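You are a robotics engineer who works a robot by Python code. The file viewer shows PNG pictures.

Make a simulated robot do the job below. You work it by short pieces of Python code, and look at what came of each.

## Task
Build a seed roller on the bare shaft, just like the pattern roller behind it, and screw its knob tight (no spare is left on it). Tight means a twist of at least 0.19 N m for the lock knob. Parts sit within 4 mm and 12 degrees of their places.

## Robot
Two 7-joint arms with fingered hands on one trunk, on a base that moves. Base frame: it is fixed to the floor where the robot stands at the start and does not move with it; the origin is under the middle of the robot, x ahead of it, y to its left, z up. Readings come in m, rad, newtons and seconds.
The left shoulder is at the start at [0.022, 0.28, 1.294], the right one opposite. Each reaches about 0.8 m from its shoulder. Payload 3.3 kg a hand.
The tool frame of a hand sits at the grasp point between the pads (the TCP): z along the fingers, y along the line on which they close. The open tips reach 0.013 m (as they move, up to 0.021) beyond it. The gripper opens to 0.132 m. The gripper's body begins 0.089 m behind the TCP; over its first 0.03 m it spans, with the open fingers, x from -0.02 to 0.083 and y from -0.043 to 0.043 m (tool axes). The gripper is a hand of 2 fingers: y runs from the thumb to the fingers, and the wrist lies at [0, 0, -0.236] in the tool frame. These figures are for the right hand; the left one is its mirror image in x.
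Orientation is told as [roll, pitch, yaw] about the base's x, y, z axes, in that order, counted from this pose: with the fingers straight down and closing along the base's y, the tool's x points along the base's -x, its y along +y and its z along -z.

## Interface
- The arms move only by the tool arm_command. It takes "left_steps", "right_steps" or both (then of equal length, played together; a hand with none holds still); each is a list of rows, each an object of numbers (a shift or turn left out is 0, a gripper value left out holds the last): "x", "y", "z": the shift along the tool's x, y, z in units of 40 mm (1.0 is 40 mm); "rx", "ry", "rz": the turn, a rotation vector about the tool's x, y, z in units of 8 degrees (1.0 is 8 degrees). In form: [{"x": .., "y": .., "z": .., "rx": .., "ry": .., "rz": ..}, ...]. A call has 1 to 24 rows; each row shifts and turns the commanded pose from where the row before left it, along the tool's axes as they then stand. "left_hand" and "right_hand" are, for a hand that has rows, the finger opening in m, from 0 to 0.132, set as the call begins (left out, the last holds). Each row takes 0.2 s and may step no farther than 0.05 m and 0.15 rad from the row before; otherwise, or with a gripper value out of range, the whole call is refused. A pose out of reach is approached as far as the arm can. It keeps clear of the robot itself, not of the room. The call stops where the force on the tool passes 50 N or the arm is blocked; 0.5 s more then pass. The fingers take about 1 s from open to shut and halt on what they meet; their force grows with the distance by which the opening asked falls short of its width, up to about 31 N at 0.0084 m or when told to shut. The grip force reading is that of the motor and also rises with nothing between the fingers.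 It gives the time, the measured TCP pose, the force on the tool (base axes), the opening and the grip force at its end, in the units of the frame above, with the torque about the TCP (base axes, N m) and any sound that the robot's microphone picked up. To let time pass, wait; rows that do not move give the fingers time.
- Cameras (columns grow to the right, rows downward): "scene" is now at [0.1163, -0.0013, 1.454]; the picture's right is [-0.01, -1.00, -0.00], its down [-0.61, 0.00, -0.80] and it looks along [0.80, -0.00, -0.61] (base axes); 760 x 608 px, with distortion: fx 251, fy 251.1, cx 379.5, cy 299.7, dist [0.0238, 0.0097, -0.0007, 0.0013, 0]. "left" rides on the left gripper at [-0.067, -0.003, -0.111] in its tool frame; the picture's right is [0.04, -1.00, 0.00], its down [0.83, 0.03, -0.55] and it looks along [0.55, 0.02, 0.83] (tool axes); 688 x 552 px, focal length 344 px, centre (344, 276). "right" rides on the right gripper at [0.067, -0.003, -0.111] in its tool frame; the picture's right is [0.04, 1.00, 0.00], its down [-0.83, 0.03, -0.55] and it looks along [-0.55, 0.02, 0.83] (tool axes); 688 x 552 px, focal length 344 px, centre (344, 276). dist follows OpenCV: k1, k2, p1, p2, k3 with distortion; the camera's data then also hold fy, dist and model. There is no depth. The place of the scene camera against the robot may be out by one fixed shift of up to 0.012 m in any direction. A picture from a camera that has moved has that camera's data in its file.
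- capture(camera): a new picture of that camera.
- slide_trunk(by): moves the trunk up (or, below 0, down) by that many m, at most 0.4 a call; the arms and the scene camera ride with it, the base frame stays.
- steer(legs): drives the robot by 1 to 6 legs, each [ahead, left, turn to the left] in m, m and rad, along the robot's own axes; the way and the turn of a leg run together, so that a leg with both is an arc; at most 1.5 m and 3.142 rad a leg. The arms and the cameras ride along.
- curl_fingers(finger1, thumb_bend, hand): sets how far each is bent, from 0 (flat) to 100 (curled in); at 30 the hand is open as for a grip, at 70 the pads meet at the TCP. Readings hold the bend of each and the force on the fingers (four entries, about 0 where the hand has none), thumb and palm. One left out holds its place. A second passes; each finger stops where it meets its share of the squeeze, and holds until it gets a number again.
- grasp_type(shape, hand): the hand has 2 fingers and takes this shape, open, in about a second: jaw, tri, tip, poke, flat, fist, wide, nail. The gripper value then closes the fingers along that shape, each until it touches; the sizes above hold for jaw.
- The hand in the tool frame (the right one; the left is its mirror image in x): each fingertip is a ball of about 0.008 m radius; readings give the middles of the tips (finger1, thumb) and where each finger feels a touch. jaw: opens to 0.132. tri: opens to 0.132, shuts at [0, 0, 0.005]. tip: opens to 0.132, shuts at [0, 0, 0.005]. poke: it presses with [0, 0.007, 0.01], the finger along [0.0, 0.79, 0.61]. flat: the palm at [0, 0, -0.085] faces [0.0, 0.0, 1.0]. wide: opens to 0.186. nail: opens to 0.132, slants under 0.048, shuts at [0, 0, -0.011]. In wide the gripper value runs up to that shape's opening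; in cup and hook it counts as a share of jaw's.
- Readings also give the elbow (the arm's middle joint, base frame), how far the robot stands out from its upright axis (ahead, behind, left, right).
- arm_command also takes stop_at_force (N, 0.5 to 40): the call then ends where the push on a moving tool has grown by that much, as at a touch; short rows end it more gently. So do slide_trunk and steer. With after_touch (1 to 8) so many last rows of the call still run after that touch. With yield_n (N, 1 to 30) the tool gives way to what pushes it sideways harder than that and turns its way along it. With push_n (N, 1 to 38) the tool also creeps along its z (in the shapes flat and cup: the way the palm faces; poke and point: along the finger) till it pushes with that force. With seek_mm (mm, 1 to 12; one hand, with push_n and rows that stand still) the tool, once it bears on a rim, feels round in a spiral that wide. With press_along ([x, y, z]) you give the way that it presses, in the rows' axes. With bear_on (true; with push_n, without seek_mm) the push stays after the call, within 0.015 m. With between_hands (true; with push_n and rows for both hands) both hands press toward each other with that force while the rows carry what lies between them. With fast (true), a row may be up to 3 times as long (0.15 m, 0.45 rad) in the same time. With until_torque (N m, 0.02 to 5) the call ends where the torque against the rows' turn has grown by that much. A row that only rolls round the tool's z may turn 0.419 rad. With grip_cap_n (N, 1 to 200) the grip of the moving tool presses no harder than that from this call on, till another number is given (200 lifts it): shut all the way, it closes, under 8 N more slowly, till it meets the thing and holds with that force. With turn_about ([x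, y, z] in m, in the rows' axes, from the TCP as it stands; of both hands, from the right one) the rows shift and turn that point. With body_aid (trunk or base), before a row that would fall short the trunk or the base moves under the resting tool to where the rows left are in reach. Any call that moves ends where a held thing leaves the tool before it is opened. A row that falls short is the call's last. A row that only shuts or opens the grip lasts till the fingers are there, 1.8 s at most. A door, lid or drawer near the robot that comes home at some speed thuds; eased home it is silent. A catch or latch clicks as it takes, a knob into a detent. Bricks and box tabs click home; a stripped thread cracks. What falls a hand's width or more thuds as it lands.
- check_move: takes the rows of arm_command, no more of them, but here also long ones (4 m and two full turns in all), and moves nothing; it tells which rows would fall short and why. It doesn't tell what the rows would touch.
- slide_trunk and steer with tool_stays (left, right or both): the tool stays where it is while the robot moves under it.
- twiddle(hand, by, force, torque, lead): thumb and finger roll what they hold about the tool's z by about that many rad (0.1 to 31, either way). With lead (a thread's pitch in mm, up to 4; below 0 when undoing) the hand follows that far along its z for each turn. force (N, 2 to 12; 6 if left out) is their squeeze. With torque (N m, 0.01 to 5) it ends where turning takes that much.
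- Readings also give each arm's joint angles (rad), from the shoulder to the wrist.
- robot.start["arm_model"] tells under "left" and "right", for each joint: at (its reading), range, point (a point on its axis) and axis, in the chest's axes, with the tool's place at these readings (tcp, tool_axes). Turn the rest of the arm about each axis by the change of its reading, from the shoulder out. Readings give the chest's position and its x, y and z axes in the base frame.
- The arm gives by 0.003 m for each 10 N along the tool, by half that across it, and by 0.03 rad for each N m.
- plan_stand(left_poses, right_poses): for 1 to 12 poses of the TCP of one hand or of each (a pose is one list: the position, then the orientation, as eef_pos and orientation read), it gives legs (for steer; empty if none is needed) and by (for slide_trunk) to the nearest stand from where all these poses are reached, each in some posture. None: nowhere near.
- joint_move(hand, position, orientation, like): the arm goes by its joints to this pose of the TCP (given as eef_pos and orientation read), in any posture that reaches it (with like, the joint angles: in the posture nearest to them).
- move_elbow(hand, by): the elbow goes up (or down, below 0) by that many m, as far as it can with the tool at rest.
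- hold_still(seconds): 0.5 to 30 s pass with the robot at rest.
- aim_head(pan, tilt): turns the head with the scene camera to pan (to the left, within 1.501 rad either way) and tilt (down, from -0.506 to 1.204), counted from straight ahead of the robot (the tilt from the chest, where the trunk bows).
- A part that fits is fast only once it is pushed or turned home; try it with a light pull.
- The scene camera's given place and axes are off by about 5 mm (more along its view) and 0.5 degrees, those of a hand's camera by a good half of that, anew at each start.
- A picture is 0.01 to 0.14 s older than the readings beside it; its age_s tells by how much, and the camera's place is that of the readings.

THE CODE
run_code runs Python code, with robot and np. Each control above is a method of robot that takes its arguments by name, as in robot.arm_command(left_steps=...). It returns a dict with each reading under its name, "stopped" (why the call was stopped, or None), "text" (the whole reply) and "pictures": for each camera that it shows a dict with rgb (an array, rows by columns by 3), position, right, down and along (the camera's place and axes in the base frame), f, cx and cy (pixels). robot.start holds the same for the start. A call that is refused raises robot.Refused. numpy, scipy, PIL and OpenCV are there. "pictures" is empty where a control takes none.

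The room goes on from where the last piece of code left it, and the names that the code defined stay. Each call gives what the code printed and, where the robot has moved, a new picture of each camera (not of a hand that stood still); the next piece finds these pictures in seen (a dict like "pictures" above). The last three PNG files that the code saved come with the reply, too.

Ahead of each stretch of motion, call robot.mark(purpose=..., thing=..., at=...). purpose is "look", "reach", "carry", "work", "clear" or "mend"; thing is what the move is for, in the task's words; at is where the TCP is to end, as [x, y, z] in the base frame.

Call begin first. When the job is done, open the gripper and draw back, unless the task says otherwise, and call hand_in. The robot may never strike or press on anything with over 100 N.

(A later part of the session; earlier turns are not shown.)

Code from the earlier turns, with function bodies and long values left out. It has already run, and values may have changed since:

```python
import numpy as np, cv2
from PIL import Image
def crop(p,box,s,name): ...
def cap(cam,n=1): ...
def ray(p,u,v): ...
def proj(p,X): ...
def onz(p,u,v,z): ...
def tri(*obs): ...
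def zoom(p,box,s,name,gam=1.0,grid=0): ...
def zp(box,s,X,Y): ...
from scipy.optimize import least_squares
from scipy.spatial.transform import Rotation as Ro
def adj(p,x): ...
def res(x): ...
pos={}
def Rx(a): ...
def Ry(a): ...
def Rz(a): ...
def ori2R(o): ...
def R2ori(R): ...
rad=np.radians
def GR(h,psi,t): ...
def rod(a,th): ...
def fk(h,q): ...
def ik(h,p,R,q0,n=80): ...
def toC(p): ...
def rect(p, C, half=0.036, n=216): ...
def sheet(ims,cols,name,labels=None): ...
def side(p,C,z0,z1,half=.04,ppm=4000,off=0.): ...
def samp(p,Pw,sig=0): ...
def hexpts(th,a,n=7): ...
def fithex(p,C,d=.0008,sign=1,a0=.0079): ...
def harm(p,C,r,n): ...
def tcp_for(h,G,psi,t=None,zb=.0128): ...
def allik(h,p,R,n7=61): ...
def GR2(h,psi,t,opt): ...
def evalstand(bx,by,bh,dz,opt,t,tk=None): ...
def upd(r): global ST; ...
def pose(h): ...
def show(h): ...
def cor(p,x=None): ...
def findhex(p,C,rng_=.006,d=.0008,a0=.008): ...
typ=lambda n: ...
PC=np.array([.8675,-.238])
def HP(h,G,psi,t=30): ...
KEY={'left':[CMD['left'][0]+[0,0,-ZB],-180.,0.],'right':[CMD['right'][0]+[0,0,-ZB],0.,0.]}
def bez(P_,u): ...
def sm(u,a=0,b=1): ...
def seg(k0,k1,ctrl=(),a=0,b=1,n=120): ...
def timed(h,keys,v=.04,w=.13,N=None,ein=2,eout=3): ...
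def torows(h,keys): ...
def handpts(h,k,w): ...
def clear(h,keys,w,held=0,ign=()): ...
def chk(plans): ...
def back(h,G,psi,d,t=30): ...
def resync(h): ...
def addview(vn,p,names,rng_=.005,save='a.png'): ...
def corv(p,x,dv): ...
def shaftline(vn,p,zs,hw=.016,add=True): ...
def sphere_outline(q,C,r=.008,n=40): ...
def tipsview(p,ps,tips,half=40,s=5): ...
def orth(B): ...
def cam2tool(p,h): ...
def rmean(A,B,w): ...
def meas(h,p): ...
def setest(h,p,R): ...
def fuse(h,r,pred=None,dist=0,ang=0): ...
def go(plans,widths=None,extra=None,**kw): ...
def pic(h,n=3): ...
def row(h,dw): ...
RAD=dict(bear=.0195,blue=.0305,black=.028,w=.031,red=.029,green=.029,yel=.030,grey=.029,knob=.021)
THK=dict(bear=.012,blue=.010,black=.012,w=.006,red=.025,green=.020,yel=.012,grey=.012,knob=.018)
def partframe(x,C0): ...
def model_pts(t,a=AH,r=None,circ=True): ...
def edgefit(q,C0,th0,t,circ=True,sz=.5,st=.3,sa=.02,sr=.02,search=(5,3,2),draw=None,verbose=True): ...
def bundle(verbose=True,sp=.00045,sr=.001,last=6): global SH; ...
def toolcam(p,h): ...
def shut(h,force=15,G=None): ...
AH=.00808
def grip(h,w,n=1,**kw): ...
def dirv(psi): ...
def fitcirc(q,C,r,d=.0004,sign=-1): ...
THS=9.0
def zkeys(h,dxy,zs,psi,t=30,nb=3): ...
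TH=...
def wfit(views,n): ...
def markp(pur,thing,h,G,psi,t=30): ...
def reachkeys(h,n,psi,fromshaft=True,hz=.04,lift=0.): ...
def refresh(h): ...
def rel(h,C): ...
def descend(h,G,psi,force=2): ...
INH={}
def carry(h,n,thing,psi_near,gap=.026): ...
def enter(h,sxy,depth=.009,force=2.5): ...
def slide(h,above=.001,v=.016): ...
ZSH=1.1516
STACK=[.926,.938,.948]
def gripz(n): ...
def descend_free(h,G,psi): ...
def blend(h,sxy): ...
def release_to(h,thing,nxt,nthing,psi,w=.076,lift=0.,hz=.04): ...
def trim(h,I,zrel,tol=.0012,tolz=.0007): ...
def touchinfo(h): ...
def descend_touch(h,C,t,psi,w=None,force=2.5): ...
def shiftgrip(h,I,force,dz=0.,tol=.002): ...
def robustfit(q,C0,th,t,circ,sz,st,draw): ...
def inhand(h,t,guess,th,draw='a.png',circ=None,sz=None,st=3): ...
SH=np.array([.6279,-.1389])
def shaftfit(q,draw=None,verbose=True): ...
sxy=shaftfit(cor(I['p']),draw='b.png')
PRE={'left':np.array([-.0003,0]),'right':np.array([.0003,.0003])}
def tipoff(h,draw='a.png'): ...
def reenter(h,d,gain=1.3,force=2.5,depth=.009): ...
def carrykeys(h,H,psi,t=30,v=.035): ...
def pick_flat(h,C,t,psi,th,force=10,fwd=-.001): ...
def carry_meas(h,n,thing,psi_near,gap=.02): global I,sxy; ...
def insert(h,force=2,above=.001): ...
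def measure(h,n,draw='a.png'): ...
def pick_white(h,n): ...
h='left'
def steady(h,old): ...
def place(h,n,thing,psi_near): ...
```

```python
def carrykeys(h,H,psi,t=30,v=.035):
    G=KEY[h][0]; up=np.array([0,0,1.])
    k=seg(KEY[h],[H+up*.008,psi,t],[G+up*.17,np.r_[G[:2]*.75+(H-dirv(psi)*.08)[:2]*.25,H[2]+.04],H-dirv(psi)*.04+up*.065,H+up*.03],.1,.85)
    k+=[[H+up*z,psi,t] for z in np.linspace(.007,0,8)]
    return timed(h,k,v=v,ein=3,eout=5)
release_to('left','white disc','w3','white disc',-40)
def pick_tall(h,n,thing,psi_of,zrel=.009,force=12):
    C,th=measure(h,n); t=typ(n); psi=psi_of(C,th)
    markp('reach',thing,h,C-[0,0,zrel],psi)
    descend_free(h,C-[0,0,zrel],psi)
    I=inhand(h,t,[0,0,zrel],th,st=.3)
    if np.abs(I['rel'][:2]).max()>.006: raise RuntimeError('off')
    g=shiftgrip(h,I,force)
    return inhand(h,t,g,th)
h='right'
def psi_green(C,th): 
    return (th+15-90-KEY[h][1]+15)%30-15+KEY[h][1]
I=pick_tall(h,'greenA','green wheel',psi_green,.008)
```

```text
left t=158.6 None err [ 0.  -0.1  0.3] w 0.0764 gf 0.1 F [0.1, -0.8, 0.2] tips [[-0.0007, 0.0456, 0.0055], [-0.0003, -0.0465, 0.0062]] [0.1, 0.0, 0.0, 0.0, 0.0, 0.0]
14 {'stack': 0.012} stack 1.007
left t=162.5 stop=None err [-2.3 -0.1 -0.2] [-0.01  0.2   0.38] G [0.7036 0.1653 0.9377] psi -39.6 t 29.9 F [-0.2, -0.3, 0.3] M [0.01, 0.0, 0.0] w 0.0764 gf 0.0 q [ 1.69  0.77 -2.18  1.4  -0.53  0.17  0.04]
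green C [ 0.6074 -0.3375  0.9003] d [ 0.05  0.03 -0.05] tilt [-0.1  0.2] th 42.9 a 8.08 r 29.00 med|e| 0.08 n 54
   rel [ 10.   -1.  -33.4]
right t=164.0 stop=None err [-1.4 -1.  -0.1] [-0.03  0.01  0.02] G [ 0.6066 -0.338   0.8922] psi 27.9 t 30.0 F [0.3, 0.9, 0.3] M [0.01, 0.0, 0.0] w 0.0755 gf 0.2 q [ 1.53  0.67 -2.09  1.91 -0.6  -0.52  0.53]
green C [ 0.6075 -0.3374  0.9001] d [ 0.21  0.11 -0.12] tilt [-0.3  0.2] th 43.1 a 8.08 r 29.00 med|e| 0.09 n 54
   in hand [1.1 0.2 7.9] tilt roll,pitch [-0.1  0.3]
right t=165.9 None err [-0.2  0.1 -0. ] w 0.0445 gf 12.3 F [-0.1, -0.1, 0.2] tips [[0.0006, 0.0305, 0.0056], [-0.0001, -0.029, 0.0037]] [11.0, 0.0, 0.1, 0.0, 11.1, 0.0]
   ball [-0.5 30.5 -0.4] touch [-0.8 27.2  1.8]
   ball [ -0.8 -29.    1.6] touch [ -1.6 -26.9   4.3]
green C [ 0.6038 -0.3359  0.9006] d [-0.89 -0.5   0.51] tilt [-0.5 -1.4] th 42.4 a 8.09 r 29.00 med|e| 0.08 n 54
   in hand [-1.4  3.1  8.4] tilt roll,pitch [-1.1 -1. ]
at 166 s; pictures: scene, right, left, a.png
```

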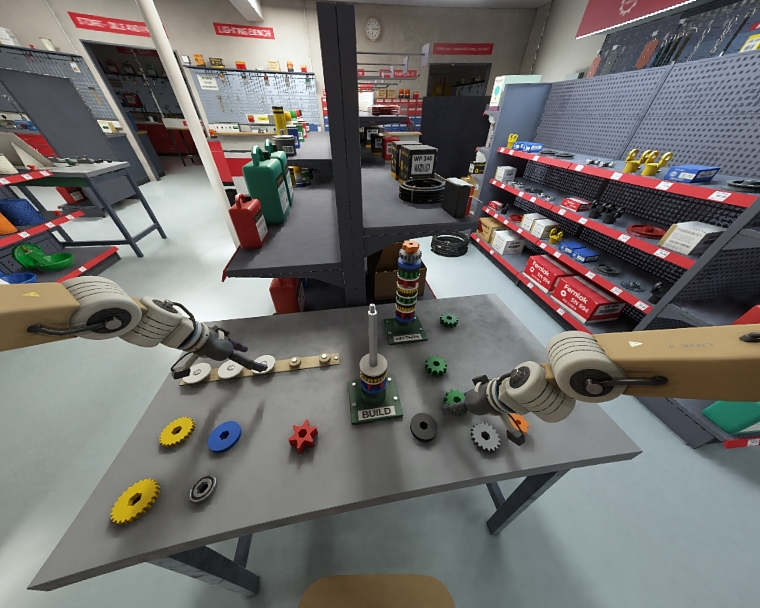

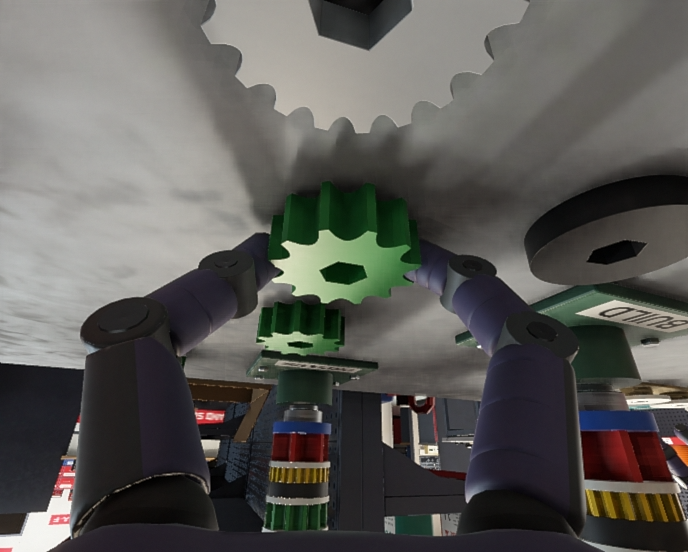

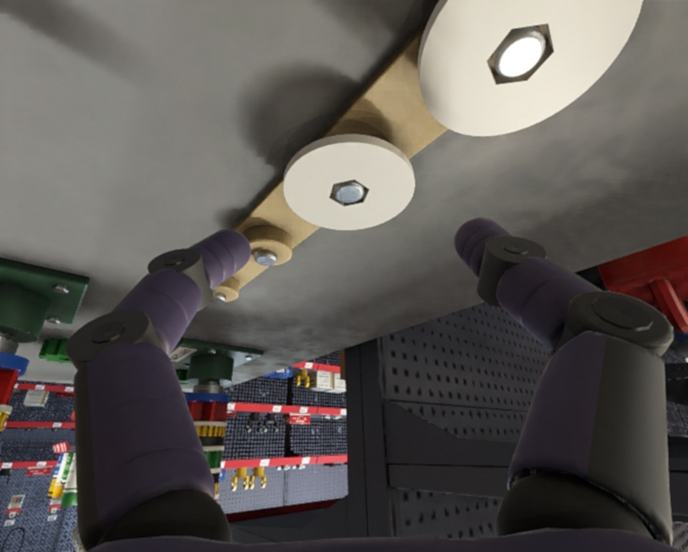

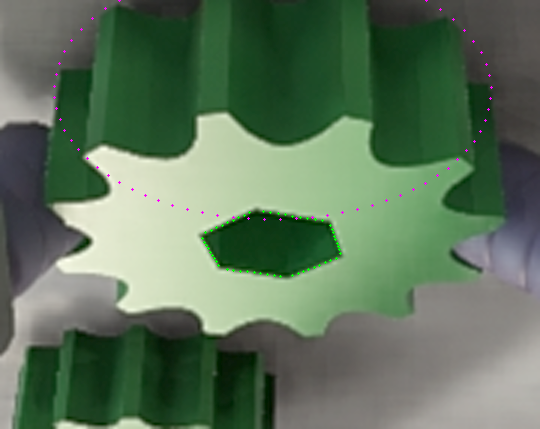

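```python
print(place('right','greenA','green wheel',50))
```

```text
18 psi 54.5 {'shaft': 0.017}
right t=170.7 stop=None err [ 2.1  0.4 -0.5] [-0.11  0.24  0.07] G [ 0.6332 -0.1391  1.1997] psi 54.5 t 29.8 F [-0.3, 0.0, -0.6] M [0.02, 0.01, -0.02] w 0.0435 gf 12.3 q [ 2.18  0.16 -1.79  1.47 -0.99  0.38  0.56]
   >> right_touch: [[0.0005, 0.0267, 0.0049], [0.0008, -0.0257, 0.0011]]
   ball [-0.5 30.5 -0.3] touch [-0.7 26.7  0.3]
   ball [ -0.8 -29.    1.5] touch [ -2.9 -25.7   3.4]
green C [ 0.6288 -0.1401  1.2087] d [-0.65 -0.95  0.6 ] tilt [ 4.8 -5.3] th 8.6 a 8.09 r 29.00 med|e| 0.12 n 54
   in hand [-3.3  3.   9. ] tilt roll,pitch [-1.5 -6.9]
shaft along -0.3 (used -0.1) lateral 0.9 R 9.05 [ 0.6271 -0.1385]
shaft-bore [-1.8  1.6]
NOT STEADY
False
at 171 s; pictures: scene, right, a.png, b.png
```

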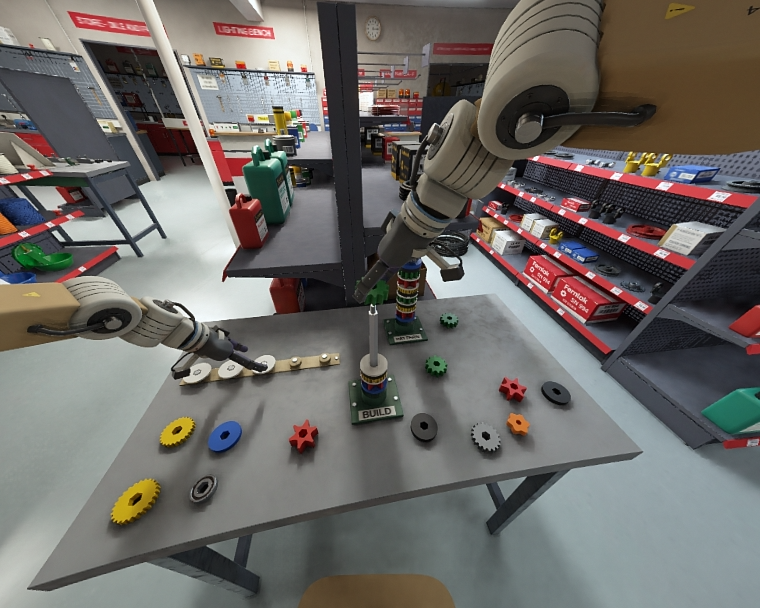

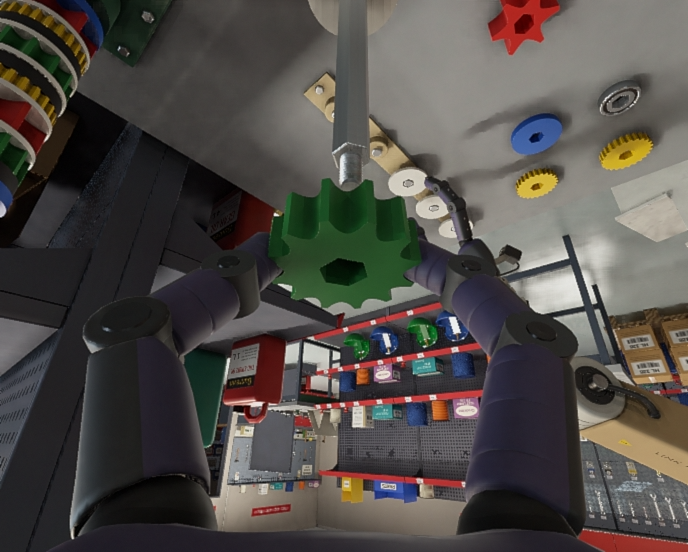

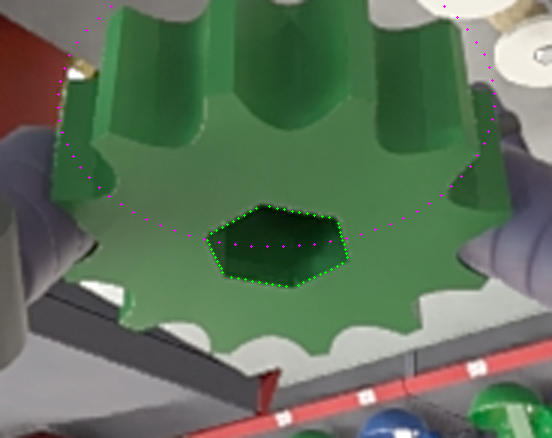

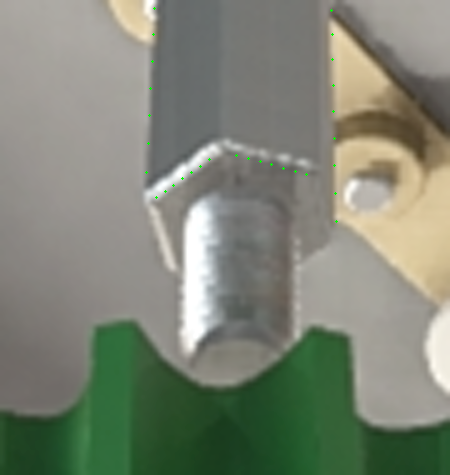

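```python
def gearpts(t):
    n={'green':12,'yel':24,'red':6,'grey':18}[t]; ph={'green':0,'yel':0,'red':30,'grey':30}[t]
    an=rad(ph+360/n*np.arange(n)); return np.c_[RAD[t]*np.cos(an),RAD[t]*np.sin(an),0*an]
I=inhand(h,'green',I['rel'],9,st=12)
q=cor(I['p']); tl=Rz(rad(KEY[h][1]))[:2,:2]@I['tilt']; Rp=Ro.from_rotvec(np.r_[rad(tl),0]).as_matrix()@Rz(rad(I['th']))
box=(255,165,435,320); z=zoom(q,box,6,None,.6)
for P_,col in((gearpts('green'),(255,0,255)),(gearpts('green')-[0,0,.02],(255,255,0))):
    for u,v in proj(q,I['C']+P_@Rp.T): cv2.circle(z,(int((u-box[0]+.5)*6),int((v-box[1]+.5)*6)),3,col,-1)
Image.fromarray(z).save('b.png')
```

```text
green C [ 0.6286 -0.1405  1.209 ] d [-0.27 -0.38  0.24] tilt [ 4.7 -5.2] th 8.6 a 8.08 r 29.00 med|e| 0.10 n 54
   in hand [-3.8  3.   9.2] tilt roll,pitch [-1.6 -6.9]
at 171 s; pictures: a.png, b.png
```

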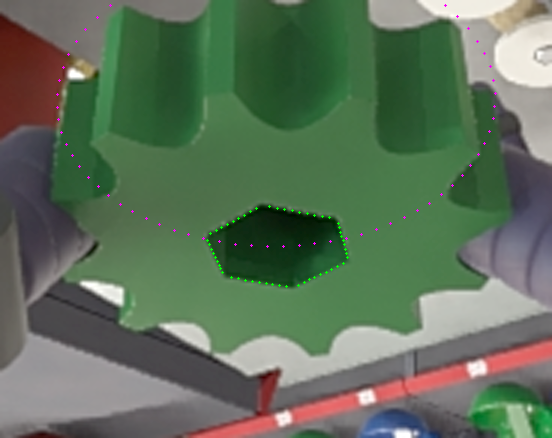

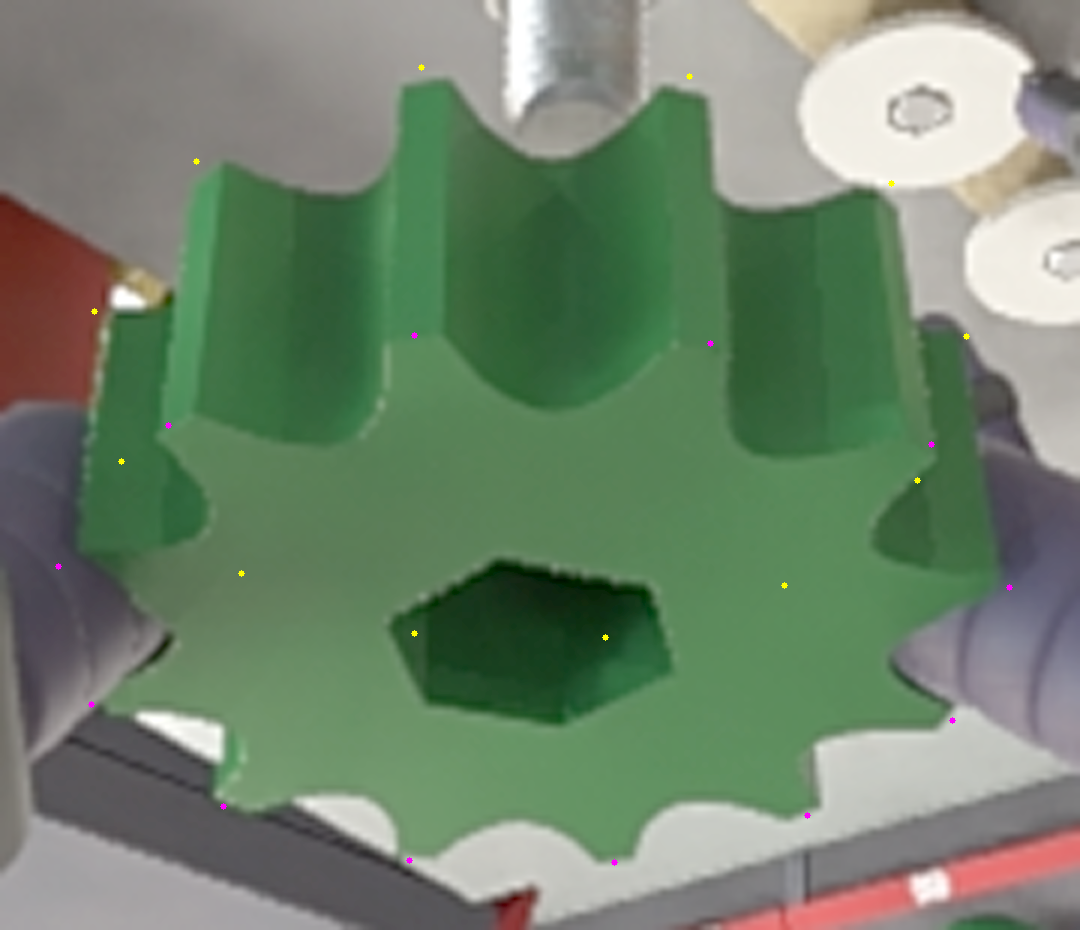

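```python
top=[(415,335),(700,343),(178,425),(918,452),(232,803),(418,857),(615,860),(805,810)]; bot=[(425,82),(682,92),(208,168),(885,195)]
hx=[(388,623),(498,558),(652,588),(673,670),(563,724),(425,703)]
U=np.array([zp(box,6,*a) for a in top+bot+hx])
an6=rad(60*np.arange(6)); HX=np.c_[np.cos(an6),np.sin(an6),0*an6]*AH/.866
def mdl(x): 
    g=gearpts('green')*x[6]/29; return np.vstack([g,g-[0,0,x[7]*1e-3],HX])
def prj(x):
    C,R_=partframe(x,I['C']); return proj(q,C+mdl(x)@R_.T)
x0=np.r_[0,0,0,tl,I['th'],28.5,20]; P0=prj(x0); grp=[range(12)]*8+[range(12,24)]*4+[range(24,30)]*6
idx=[min(g,key=lambda j:np.linalg.norm(P0[j]-u)) for g,u in zip(grp,U)]
s_=least_squares(lambda x:np.r_[(prj(x)[idx]-U).ravel()/.5,(x[7]-20)/.3],x0); xs=s_.x
print(xs.round(2),np.sqrt(np.diag(np.linalg.inv(s_.jac.T@s_.jac))).round(2),np.abs(s_.fun).max())
C,R_=partframe(xs,I['C']); print(rel(h,C)*1e3,Rz(rad(KEY[h][1]))[:2,:2].T@xs[3:5])
```

```text
[ 0.5   0.76 -0.6   5.53 -5.06  9.03 28.49 19.72] [0.56 0.82 0.52 0.22 0.22 0.16 0.26 0.19] 1.7473687850647366
[-2.9049  3.0324  8.6374] [-0.9102 -7.4404]
at 171 s; pictures: none, as the robot has not moved
```

```python
RAD['green']=.0285
def enter2(h,sxy,relp,pitch,th,depth=.012,force=2.5):
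    t=INH[h]['t']; G0=KEY[h][0].copy(); psi=KEY[h][1]+(THS-th+30)%60-30
    r2=Ry(-rad(pitch))@relp; off=Rz(rad(psi))@r2; offb=r2[2]-THK[t]
    n=int(np.ceil((depth+.003)/.0015))
    zs=list(np.linspace(G0[2],ZSH+.003-offb,9)[1:])+[ZSH+.003-offb-.0015*i for i in range(1,n+1)]
    r=go({h:zkeys(h,sxy-off[:2]-G0[:2],zs,psi,KEY[h][2]+pitch,3)},stop_at_force=force)
    INH[h].update(rel=r2,tilt=np.zeros(2),dth=THS-psi)
    print('   bottom at %.4f'%(KEY[h][0][2]+offb)); return r['stopped'] is None
def slide(h,above=.001,v=.016,t=30):
    I=INH[h]; ty=I['t']; G0=KEY[h][0].copy(); zt=STACK[-1]+THK[ty]+above-I['rel'][2]
    if G0[2]-zt<.001: return
    t=KEY[h][2] if abs(KEY[h][2]-t)<1 else t
    k=timed(h,seg(KEY[h],[np.r_[G0[:2],zt],KEY[h][1],t],a=.08,b=.5),v=v,ein=2,eout=4)
    return go({h:k},yield_n=2)
ok=enter2(h,sxy+PRE[h],rel(h,C),-7.4,9.0)
if ok: touchinfo(h); slide(h,.0015,t=28); touchinfo(h)
else: tipoff(h)
```

```text
right t=174.9 stop=None err [-0.2 -1.1 -0. ] [ 0.05 -0.31  0.05] G [ 0.6298 -0.1403  1.1506] psi 54.6 t 22.6 F [-0.8, -1.2, -0.5] M [-0.01, 0.01, 0.01] w 0.0436 gf 12.0 q [ 2.12  0.06 -1.86  1.38 -1.02  0.4   0.53]
   >> right_touch: [[-0.0002, 0.0276, 0.005], [0.0, -0.0259, 0.002]]
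   bottom at 1.1396
   ball [-0.5 30.5 -0.4] touch [-0.  27.6  0.4]
   ball [ -0.6 -29.    1.8] touch [ -1.3 -25.9   3.3]
right t=177.6 stop=None err [-0.5  0.1  0.1] [ 0.02  0.33 -0.25] G [ 0.6294 -0.1403  1.0196] psi 54.3 t 27.8 F [-0.2, -1.1, 1.3] M [-0.06, 0.05, 0.03] w 0.0436 gf 11.9 q [ 1.81  0.15 -1.92  1.56 -0.82  0.    0.51]
   >> right_touch: [[0.0005, 0.0266, 0.0064], [0.0004, -0.0257, 0.0008]]
   ball [-0.5 30.5 -0.2] touch [-0.  26.6 -0.9]
   ball [ -0.8 -29.    1.5] touch [ -2.5 -25.7   3.8]
at 178 s; pictures: scene, right
```

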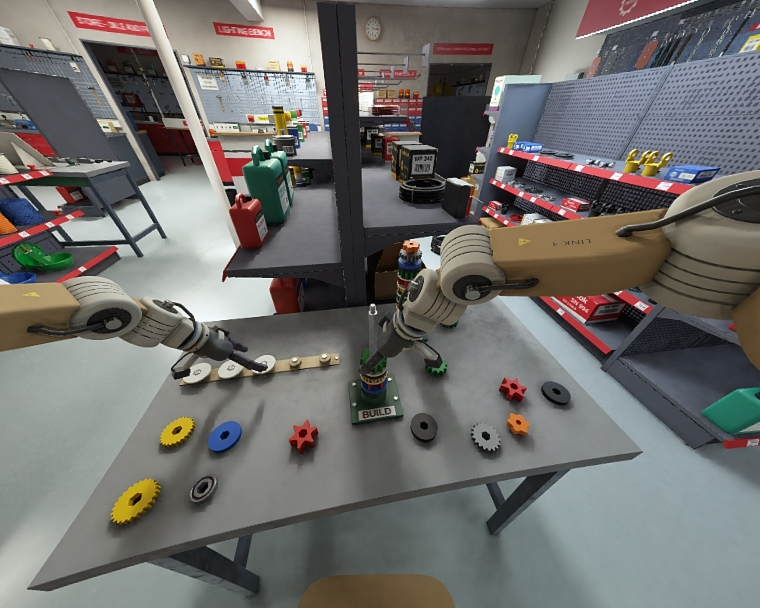

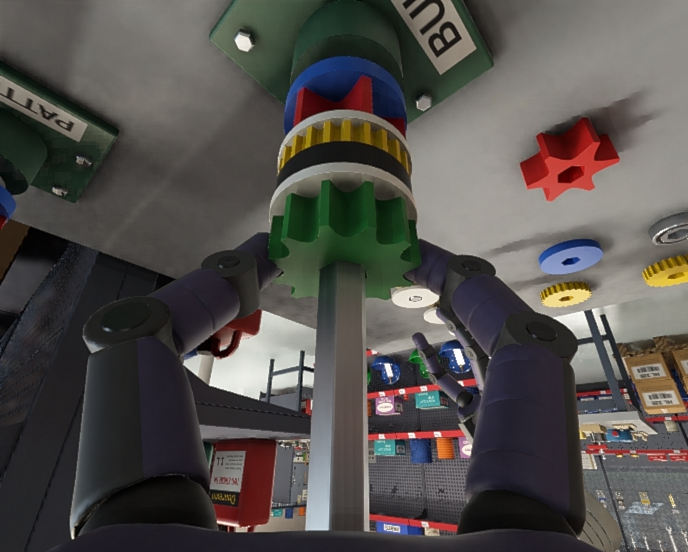

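```python
release_to('right','green wheel','blackB','black disc',22,w=.072)
h='left'; I=pick_white(h,'w3')
```

```text
right t=178.9 None err [-0.5  0.9 -0. ] w 0.073 gf 0.0 F [-0.7, -0.1, -0.3] tips [[0.0003, 0.0446, 0.0053], [-0.0001, -0.0441, 0.0047]] [0.0, 0.0, 0.0, 0.0, 0.0, 0.0]
10 {'stack': 0.011} stack 1.027
right t=181.3 stop=None err [ 1.3 -0.2 -0. ] [-0.08 -0.39  0.07] G [ 0.5399 -0.2539  0.9292] psi 22.1 t 30.3 F [0.1, -0.2, 0.4] M [-0.03, 0.01, 0.01] w 0.0728 gf 0.0 q [ 1.65  0.28 -2.08  2.15 -1.02 -0.73  1.37]
w C [0.7142 0.158  0.8998] d [ 0.84 -0.7  -0.9 ] tilt [0.1 0. ] th 4.2 a 8.10 r 30.02 med|e| 0.12 n 125
   rel [ 14.   -0.  -36.7]
left t=182.8 stop=None err [ 1.5 -2.2  0.9] [-0.14 -0.08 -0.11] G [0.7157 0.1558 0.8979] psi -39.7 t 30.1 F [-0.1, 1.0, -0.4] M [0.02, 0.06, -0.01] w 0.0764 gf 0.0 q [ 1.56  0.69 -2.16  1.25 -0.45  0.18  0.02]
w C [0.7149 0.157  0.9004] d [ 0.6  -0.5  -0.46] tilt [-0.   0.1] th 3.9 a 8.10 r 30.02 med|e| 0.10 n 125
   in hand [-1.4  0.4  2.5] tilt roll,pitch [-0.  0.]
left t=184.5 None err [0.1 0.2 0.2] w 0.0542 gf 9.3 F [-0.1, -0.4, 0.0] tips [[0.0008, 0.0356, 0.0051], [0.0, -0.0348, 0.0045]] [8.6, 0.0, 0.0, 0.0, 8.4, 0.0]
   ball [  0.5 -35.6   0.8] touch [ -0.4 -30.3   0.1]
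   ball [-0.5 34.8  0.8] touch [-0.3 29.6  0.6]
w C [0.7147 0.1573 0.9006] d [-0.07  0.06  0.06] tilt [-0.2 -0.1] th 3.4 a 8.10 r 30.02 med|e| 0.11 n 119
   in hand [-1.7  0.4  2.6] tilt roll,pitch [-0.1 -0.2]
at 185 s; pictures: scene, right, left, a.png
```

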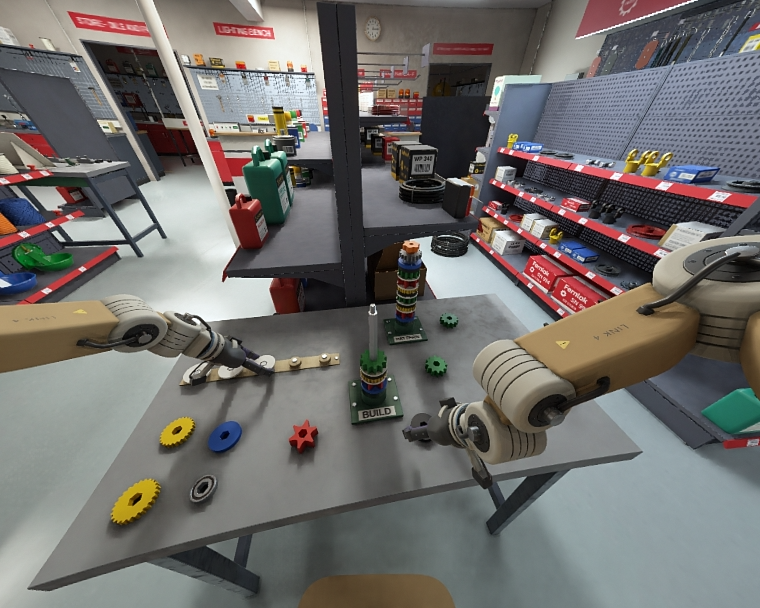

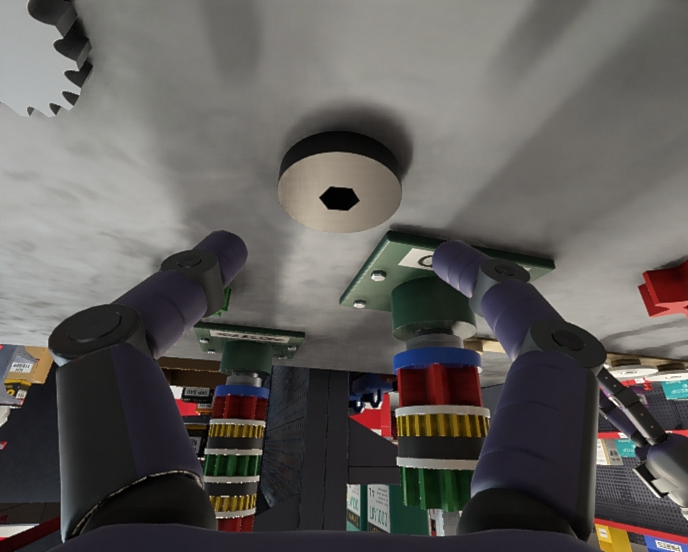

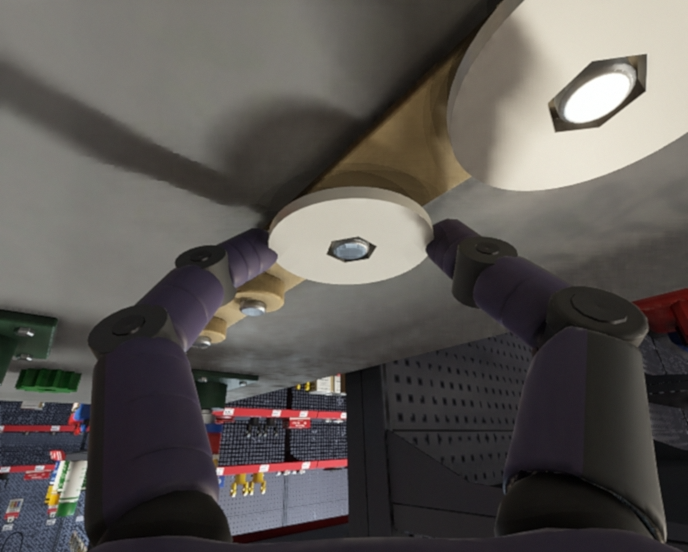

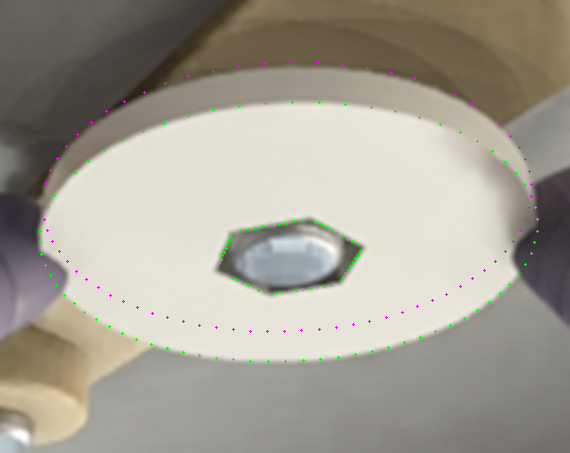

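```python
refresh('right'); p=pic('right')
Image.fromarray(np.hstack([side(cor(p),SH,.91,1.05,off=.029,ppm=7000),side(cor(p),PC,.91,1.05,off=.029,ppm=7000)])).save('c.png')
print(place('left','w3','white disc',-33))
Image.open('c.png').save('c.png')
```

```text
20 psi -34.1 {'shaft': 0.009}
left t=189.7 stop=None err [ 0.1 -1.6  1.1] [ 0.01 -0.13 -0.01] G [ 0.6292 -0.1418  1.1921] psi -34.1 t 30.1 F [-0.6, -0.4, -0.2] M [0.0, 0.0, -0.01] w 0.0542 gf 9.0 q [ 2.23  0.09 -1.8   1.58 -1.06  0.21  1.02]
   >> left_touch: [[0.0001, 0.03, 0.0056], [0.0003, -0.0298, 0.0048]]
   ball [  0.5 -35.6   0.7] touch [  0.1 -30.   -0.1]
   ball [-0.5 34.8  0.9] touch [-0.1 29.8  0.8]
w C [ 0.6279 -0.1403  1.1952] d [-0.76  0.5   0.52] tilt [-0.2  0.1] th 8.4 a 8.09 r 30.03 med|e| 0.31 n 116
   in hand [-2.   0.5  3.1] tilt roll,pitch [-0.3 -0. ]
shaft along -0.3 (used -0.1) lateral -0.2 R 9.20 [ 0.6277 -0.139 ]
shaft-bore [-0.2  1.3]
left t=193.0 stop=None err [-0.2  2.1 -1.8] [ 0.06 -0.03 -0.12] G [ 0.6285 -0.1384  1.1442] psi -33.6 t 30.1 F [0.1, -0.5, 0.3] M [-0.02, -0.03, -0.03] w 0.0542 gf 9.4 q [ 2.15  0.1  -1.85  1.66 -1.01  0.09  1.06]
   >> left_touch: [[0.0003, 0.0297, 0.0046], [-0.0002, -0.0295, 0.005]]
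   bottom at 1.1423
left t=195.5 stop=None err [-1.3  1.1  1. ] [ 0.08  0.01 -0.14] G [ 0.6275 -0.1375  1.0307] psi -33.7 t 30.1 F [0.4, -0.5, 0.2] M [-0.01, -0.03, -0.01] w 0.0542 gf 9.7 q [ 1.89  0.08 -1.96  1.69 -0.9  -0.19  1.03]
   >> left_touch: [[0.0, 0.0301, 0.0043], [-0.0004, -0.0289, 0.0051]]
   ball [  0.5 -35.6   0.7] touch [ -0.6 -30.1   1. ]
   ball [-0.5 34.8  0.9] touch [-0.5 28.9  0.2]
True
at 196 s; pictures: scene, left, a.png, b.png, c.png
```

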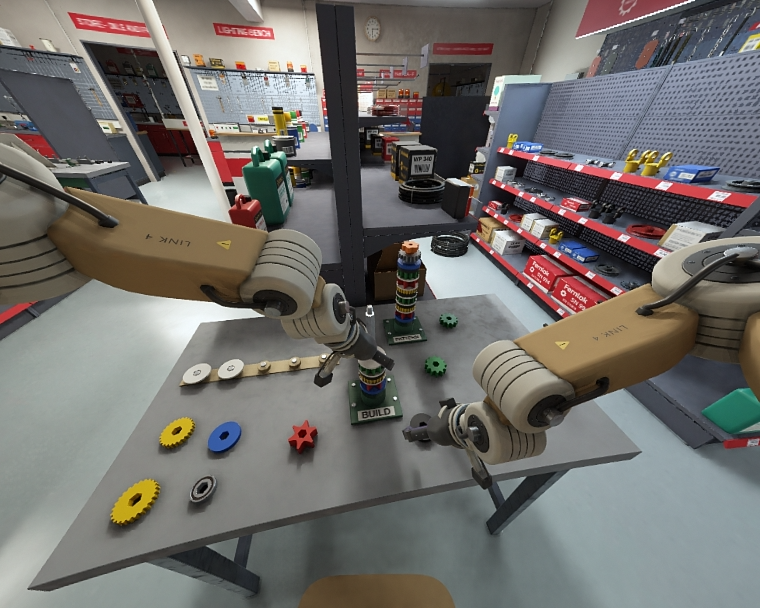

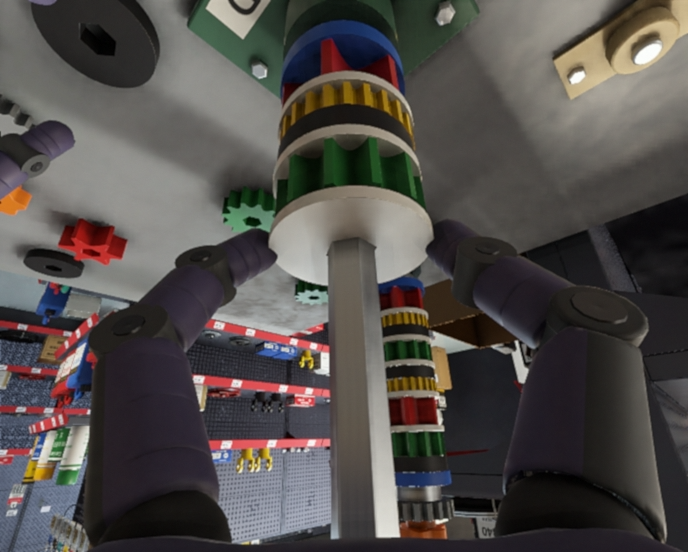

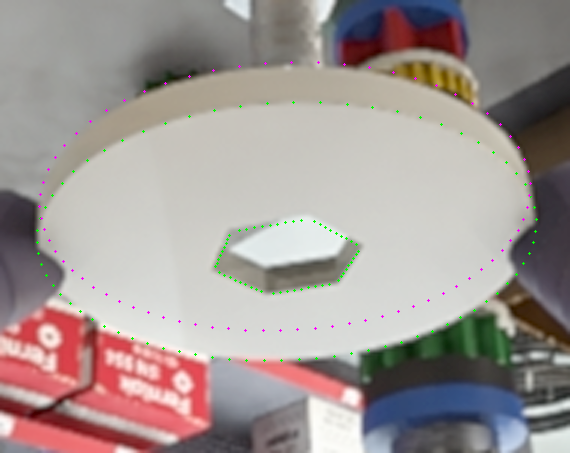

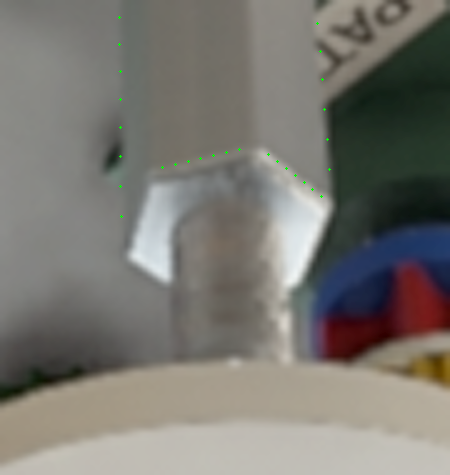

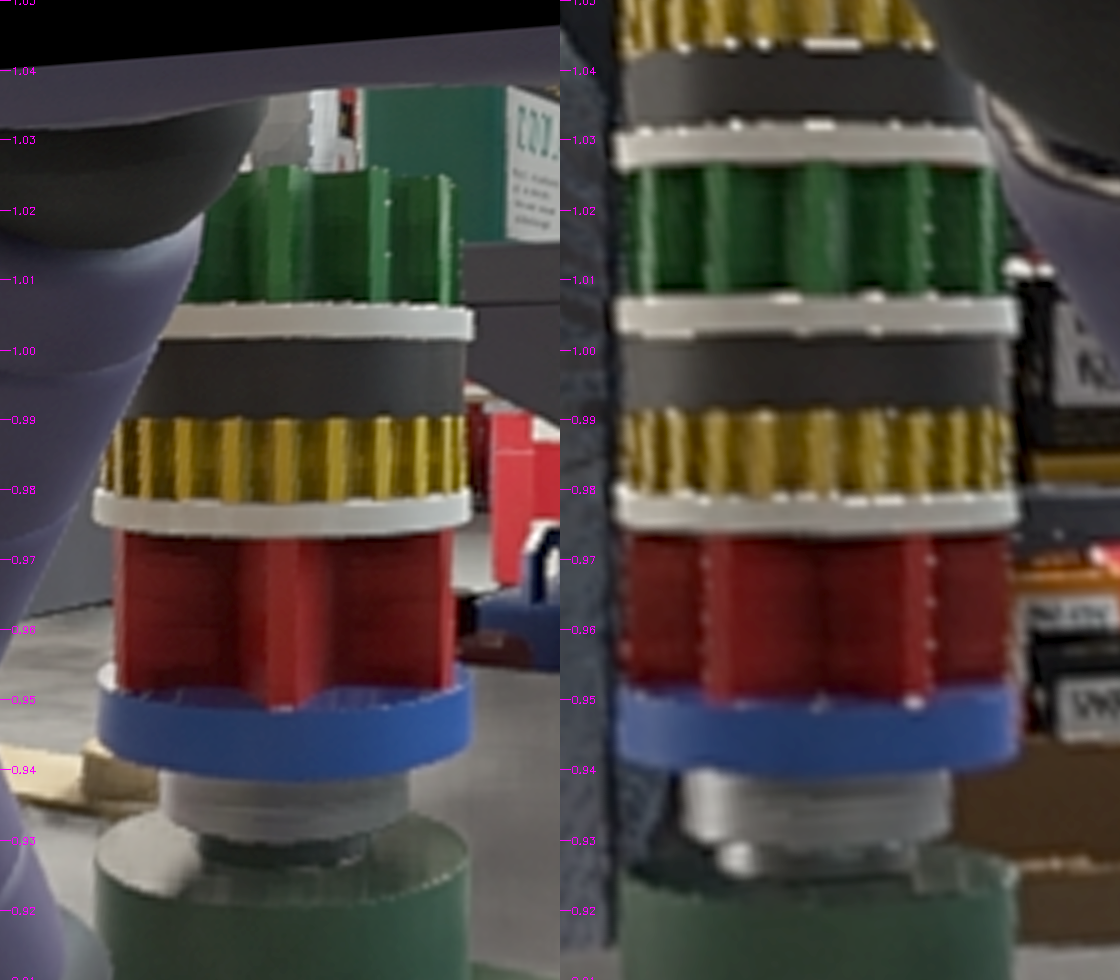

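```python
THK['w']=.0045; STACK[-1]=1.0263
release_to('left','white disc','yelB','yellow wheel',-43.7,w=.071)
h='right'; C,th=measure(h,'blackB')
markp('reach','black disc',h,np.r_[C[:2],.8895],22)
I=pick_flat(h,C,'black',22,th)
```

```text
left t=196.5 None err [-0.4 -0.2 -0.9] w 0.0725 gf 0.1 F [0.2, 0.4, -0.4] tips [[-0.0008, 0.0437, 0.0046], [-0.0004, -0.0447, 0.005]] [0.0, 0.0, 0.0, 0.0, 0.0, 0.0]
17 {'stack': 0.01} stack 1.0308
left t=201.1 stop=None err [-2.5 -1.8 -0.4] [-0.02  0.2   0.3 ] G [0.5383 0.2867 0.9288] psi -43.4 t 29.9 F [-0.1, 0.0, -0.9] M [-0.01, 0.01, -0.03] w 0.0725 gf 0.0 q [ 1.78  1.46 -2.2   1.82 -0.68  0.14 -0.41]
black C [ 0.5498 -0.2491  0.8919] d [ 0.38  0.15 -0.32] tilt [-0.  -0.1] th 48.5 a 8.07 r 28.80 med|e| 0.11 n 122
   rel [ 10.7   0.5 -36.5]
right t=204.1 stop=stopped in row 10 (right hand): the force on the tool changed by as much as was asked; the commanded pose now lies on the row's line, as far along as the tool got err [0. 0. 0.] [0. 0. 0.] G [ 0.5478 -0.2498  0.89  ] psi 22.1 t 29.7 F [0.0, 0.4, 1.1] M [0.01, 0.02, 0.01] w 0.0727 gf 0.0 q [ 1.54  0.29 -2.13  2.01 -0.86 -0.76  1.18]
   >> right_touch: [[0.0051, 0.0462, 0.0141], -]
black C [ 0.5493 -0.2488  0.8923] d [ 0.3   0.12 -0.18] tilt [ 0.1 -0.1] th 48.5 a 8.07 r 28.80 med|e| 0.16 n 121
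   in hand [1.8 0.3 2.3] tilt roll,pitch [ 0.  -0.2]
right t=205.8 None err [ 0.1 -0.1 -0.1] w 0.0524 gf 10.3 F [0.1, -0.3, 1.1] tips [[-0.0005, 0.0357, 0.0042], [-0.0002, -0.033, 0.0038]] [10.8, 0.0, 0.1, 0.0, 9.4, 0.1]
   ball [-0.2 35.7  1.5] touch [ 0.7 31.3  0.5]
   ball [ -0.7 -33.    1.5] touch [  1.1 -27.2   1. ]
black C [ 0.5482 -0.2462  0.8926] d [-0.52 -0.22  0.31] tilt [0.  0.1] th 48.3 a 8.07 r 28.80 med|e| 0.16 n 114
   in hand [1.8 3.2 2.6] tilt roll,pitch [0.  0.1]
at 206 s; pictures: scene, right, left, a.png
```

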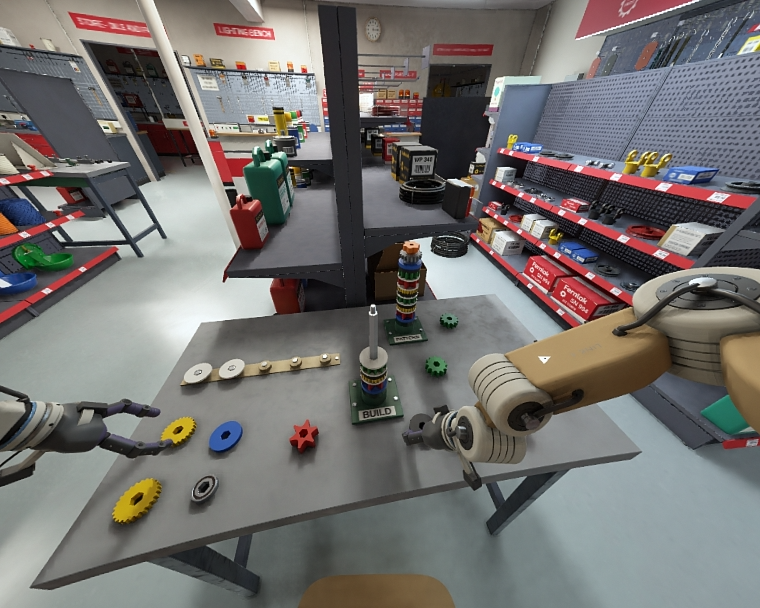

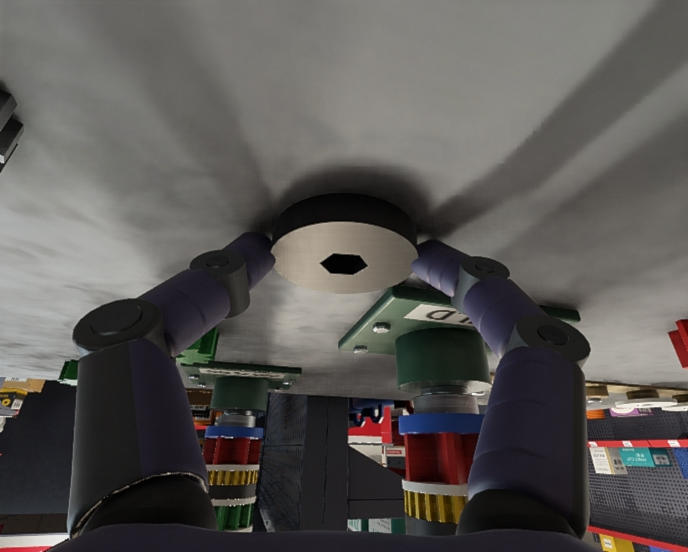

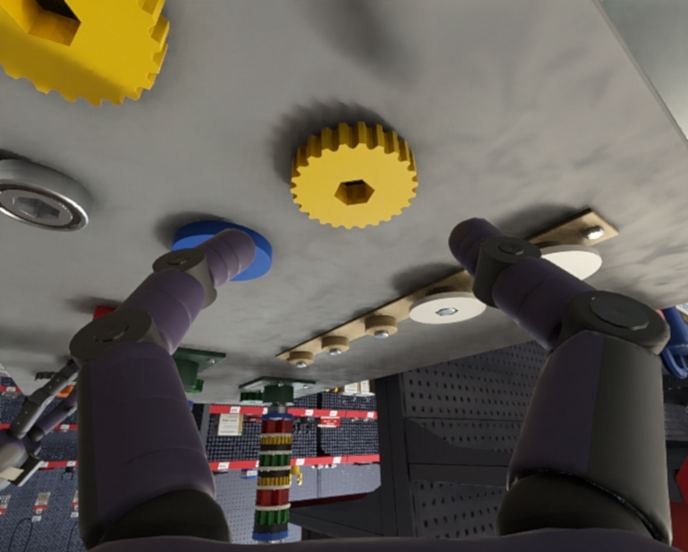

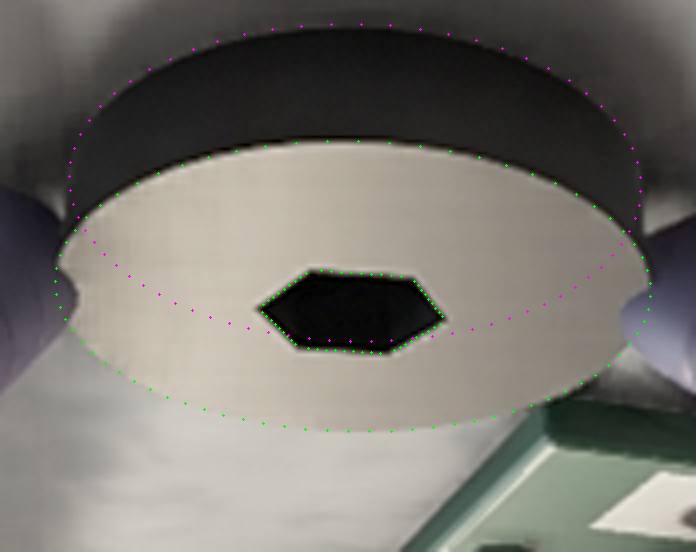

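```python
print(place('right','blackB','black disc',42))
```

```text
17 psi 42.8 {'shaft': 0.015}
right t=209.7 stop=None err [-1.2 -0.3 -0.2] [ 0.05 -0.1  -0.1 ] G [ 0.6276 -0.1428  1.1977] psi 42.7 t 30.1 F [-0.6, -0.2, -0.4] M [0.01, 0.01, 0.01] w 0.0523 gf 10.1 q [ 2.17  0.15 -1.73  1.56 -1.09  0.24  0.8 ]
   >> right_touch: [[-0.0013, 0.0304, 0.0049], [-0.001, -0.0269, 0.005]]
   ball [-0.2 35.7  1.4] touch [ 0.8 30.4  1.2]
   ball [ -0.7 -33.    1.6] touch [  0.6 -26.9   0.9]
black C [ 0.627  -0.1392  1.2003] d [ 0.05  0.04 -0.03] tilt [-0.5 -0.5] th 8.7 a 8.08 r 28.80 med|e| 0.15 n 120
   in hand [2.  3.  2.6] tilt roll,pitch [-0.7 -0. ]
shaft along -1.5 (used -0.6) lateral 1.4 R 8.90 [ 0.6265 -0.1383]
shaft-bore [-0.5  0.9]
right t=213.5 stop=None err [0.1 0.5 1.4] [-0.04 -0.02 -0.3 ] G [ 0.6264 -0.1423  1.1528] psi 42.7 t 30.1 F [0.0, 0.4, -0.6] M [-0.03, -0.02, 0.02] w 0.0524 gf 10.0 q [ 2.1   0.16 -1.78  1.63 -1.02  0.13  0.84]
   >> right_touch: [[-0.0008, 0.0296, 0.0052], [-0.0014, -0.0264, 0.0049]]
   bottom at 1.1434
right t=215.9 stop=None err [0.2 0.  0.8] [-0.03 -0.03 -0.1 ] G [ 0.6266 -0.1423  1.0418] psi 42.7 t 30.1 F [0.7, 0.2, -0.2] M [-0.02, -0.03, -0.02] w 0.0517 gf 9.6 q [ 1.86  0.15 -1.88  1.68 -0.9  -0.13  0.8 ]
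   >> right_touch: [[-0.0011, 0.0296, 0.0047], [-0.0005, -0.0274, 0.0052]]
   ball [-0.2 35.7  1.4] touch [ 0.6 29.6  1.2]
   ball [ -0.7 -33.    1.6] touch [  0.3 -27.4   0.5]
True
at 216 s; pictures: scene, right, a.png, b.png
```

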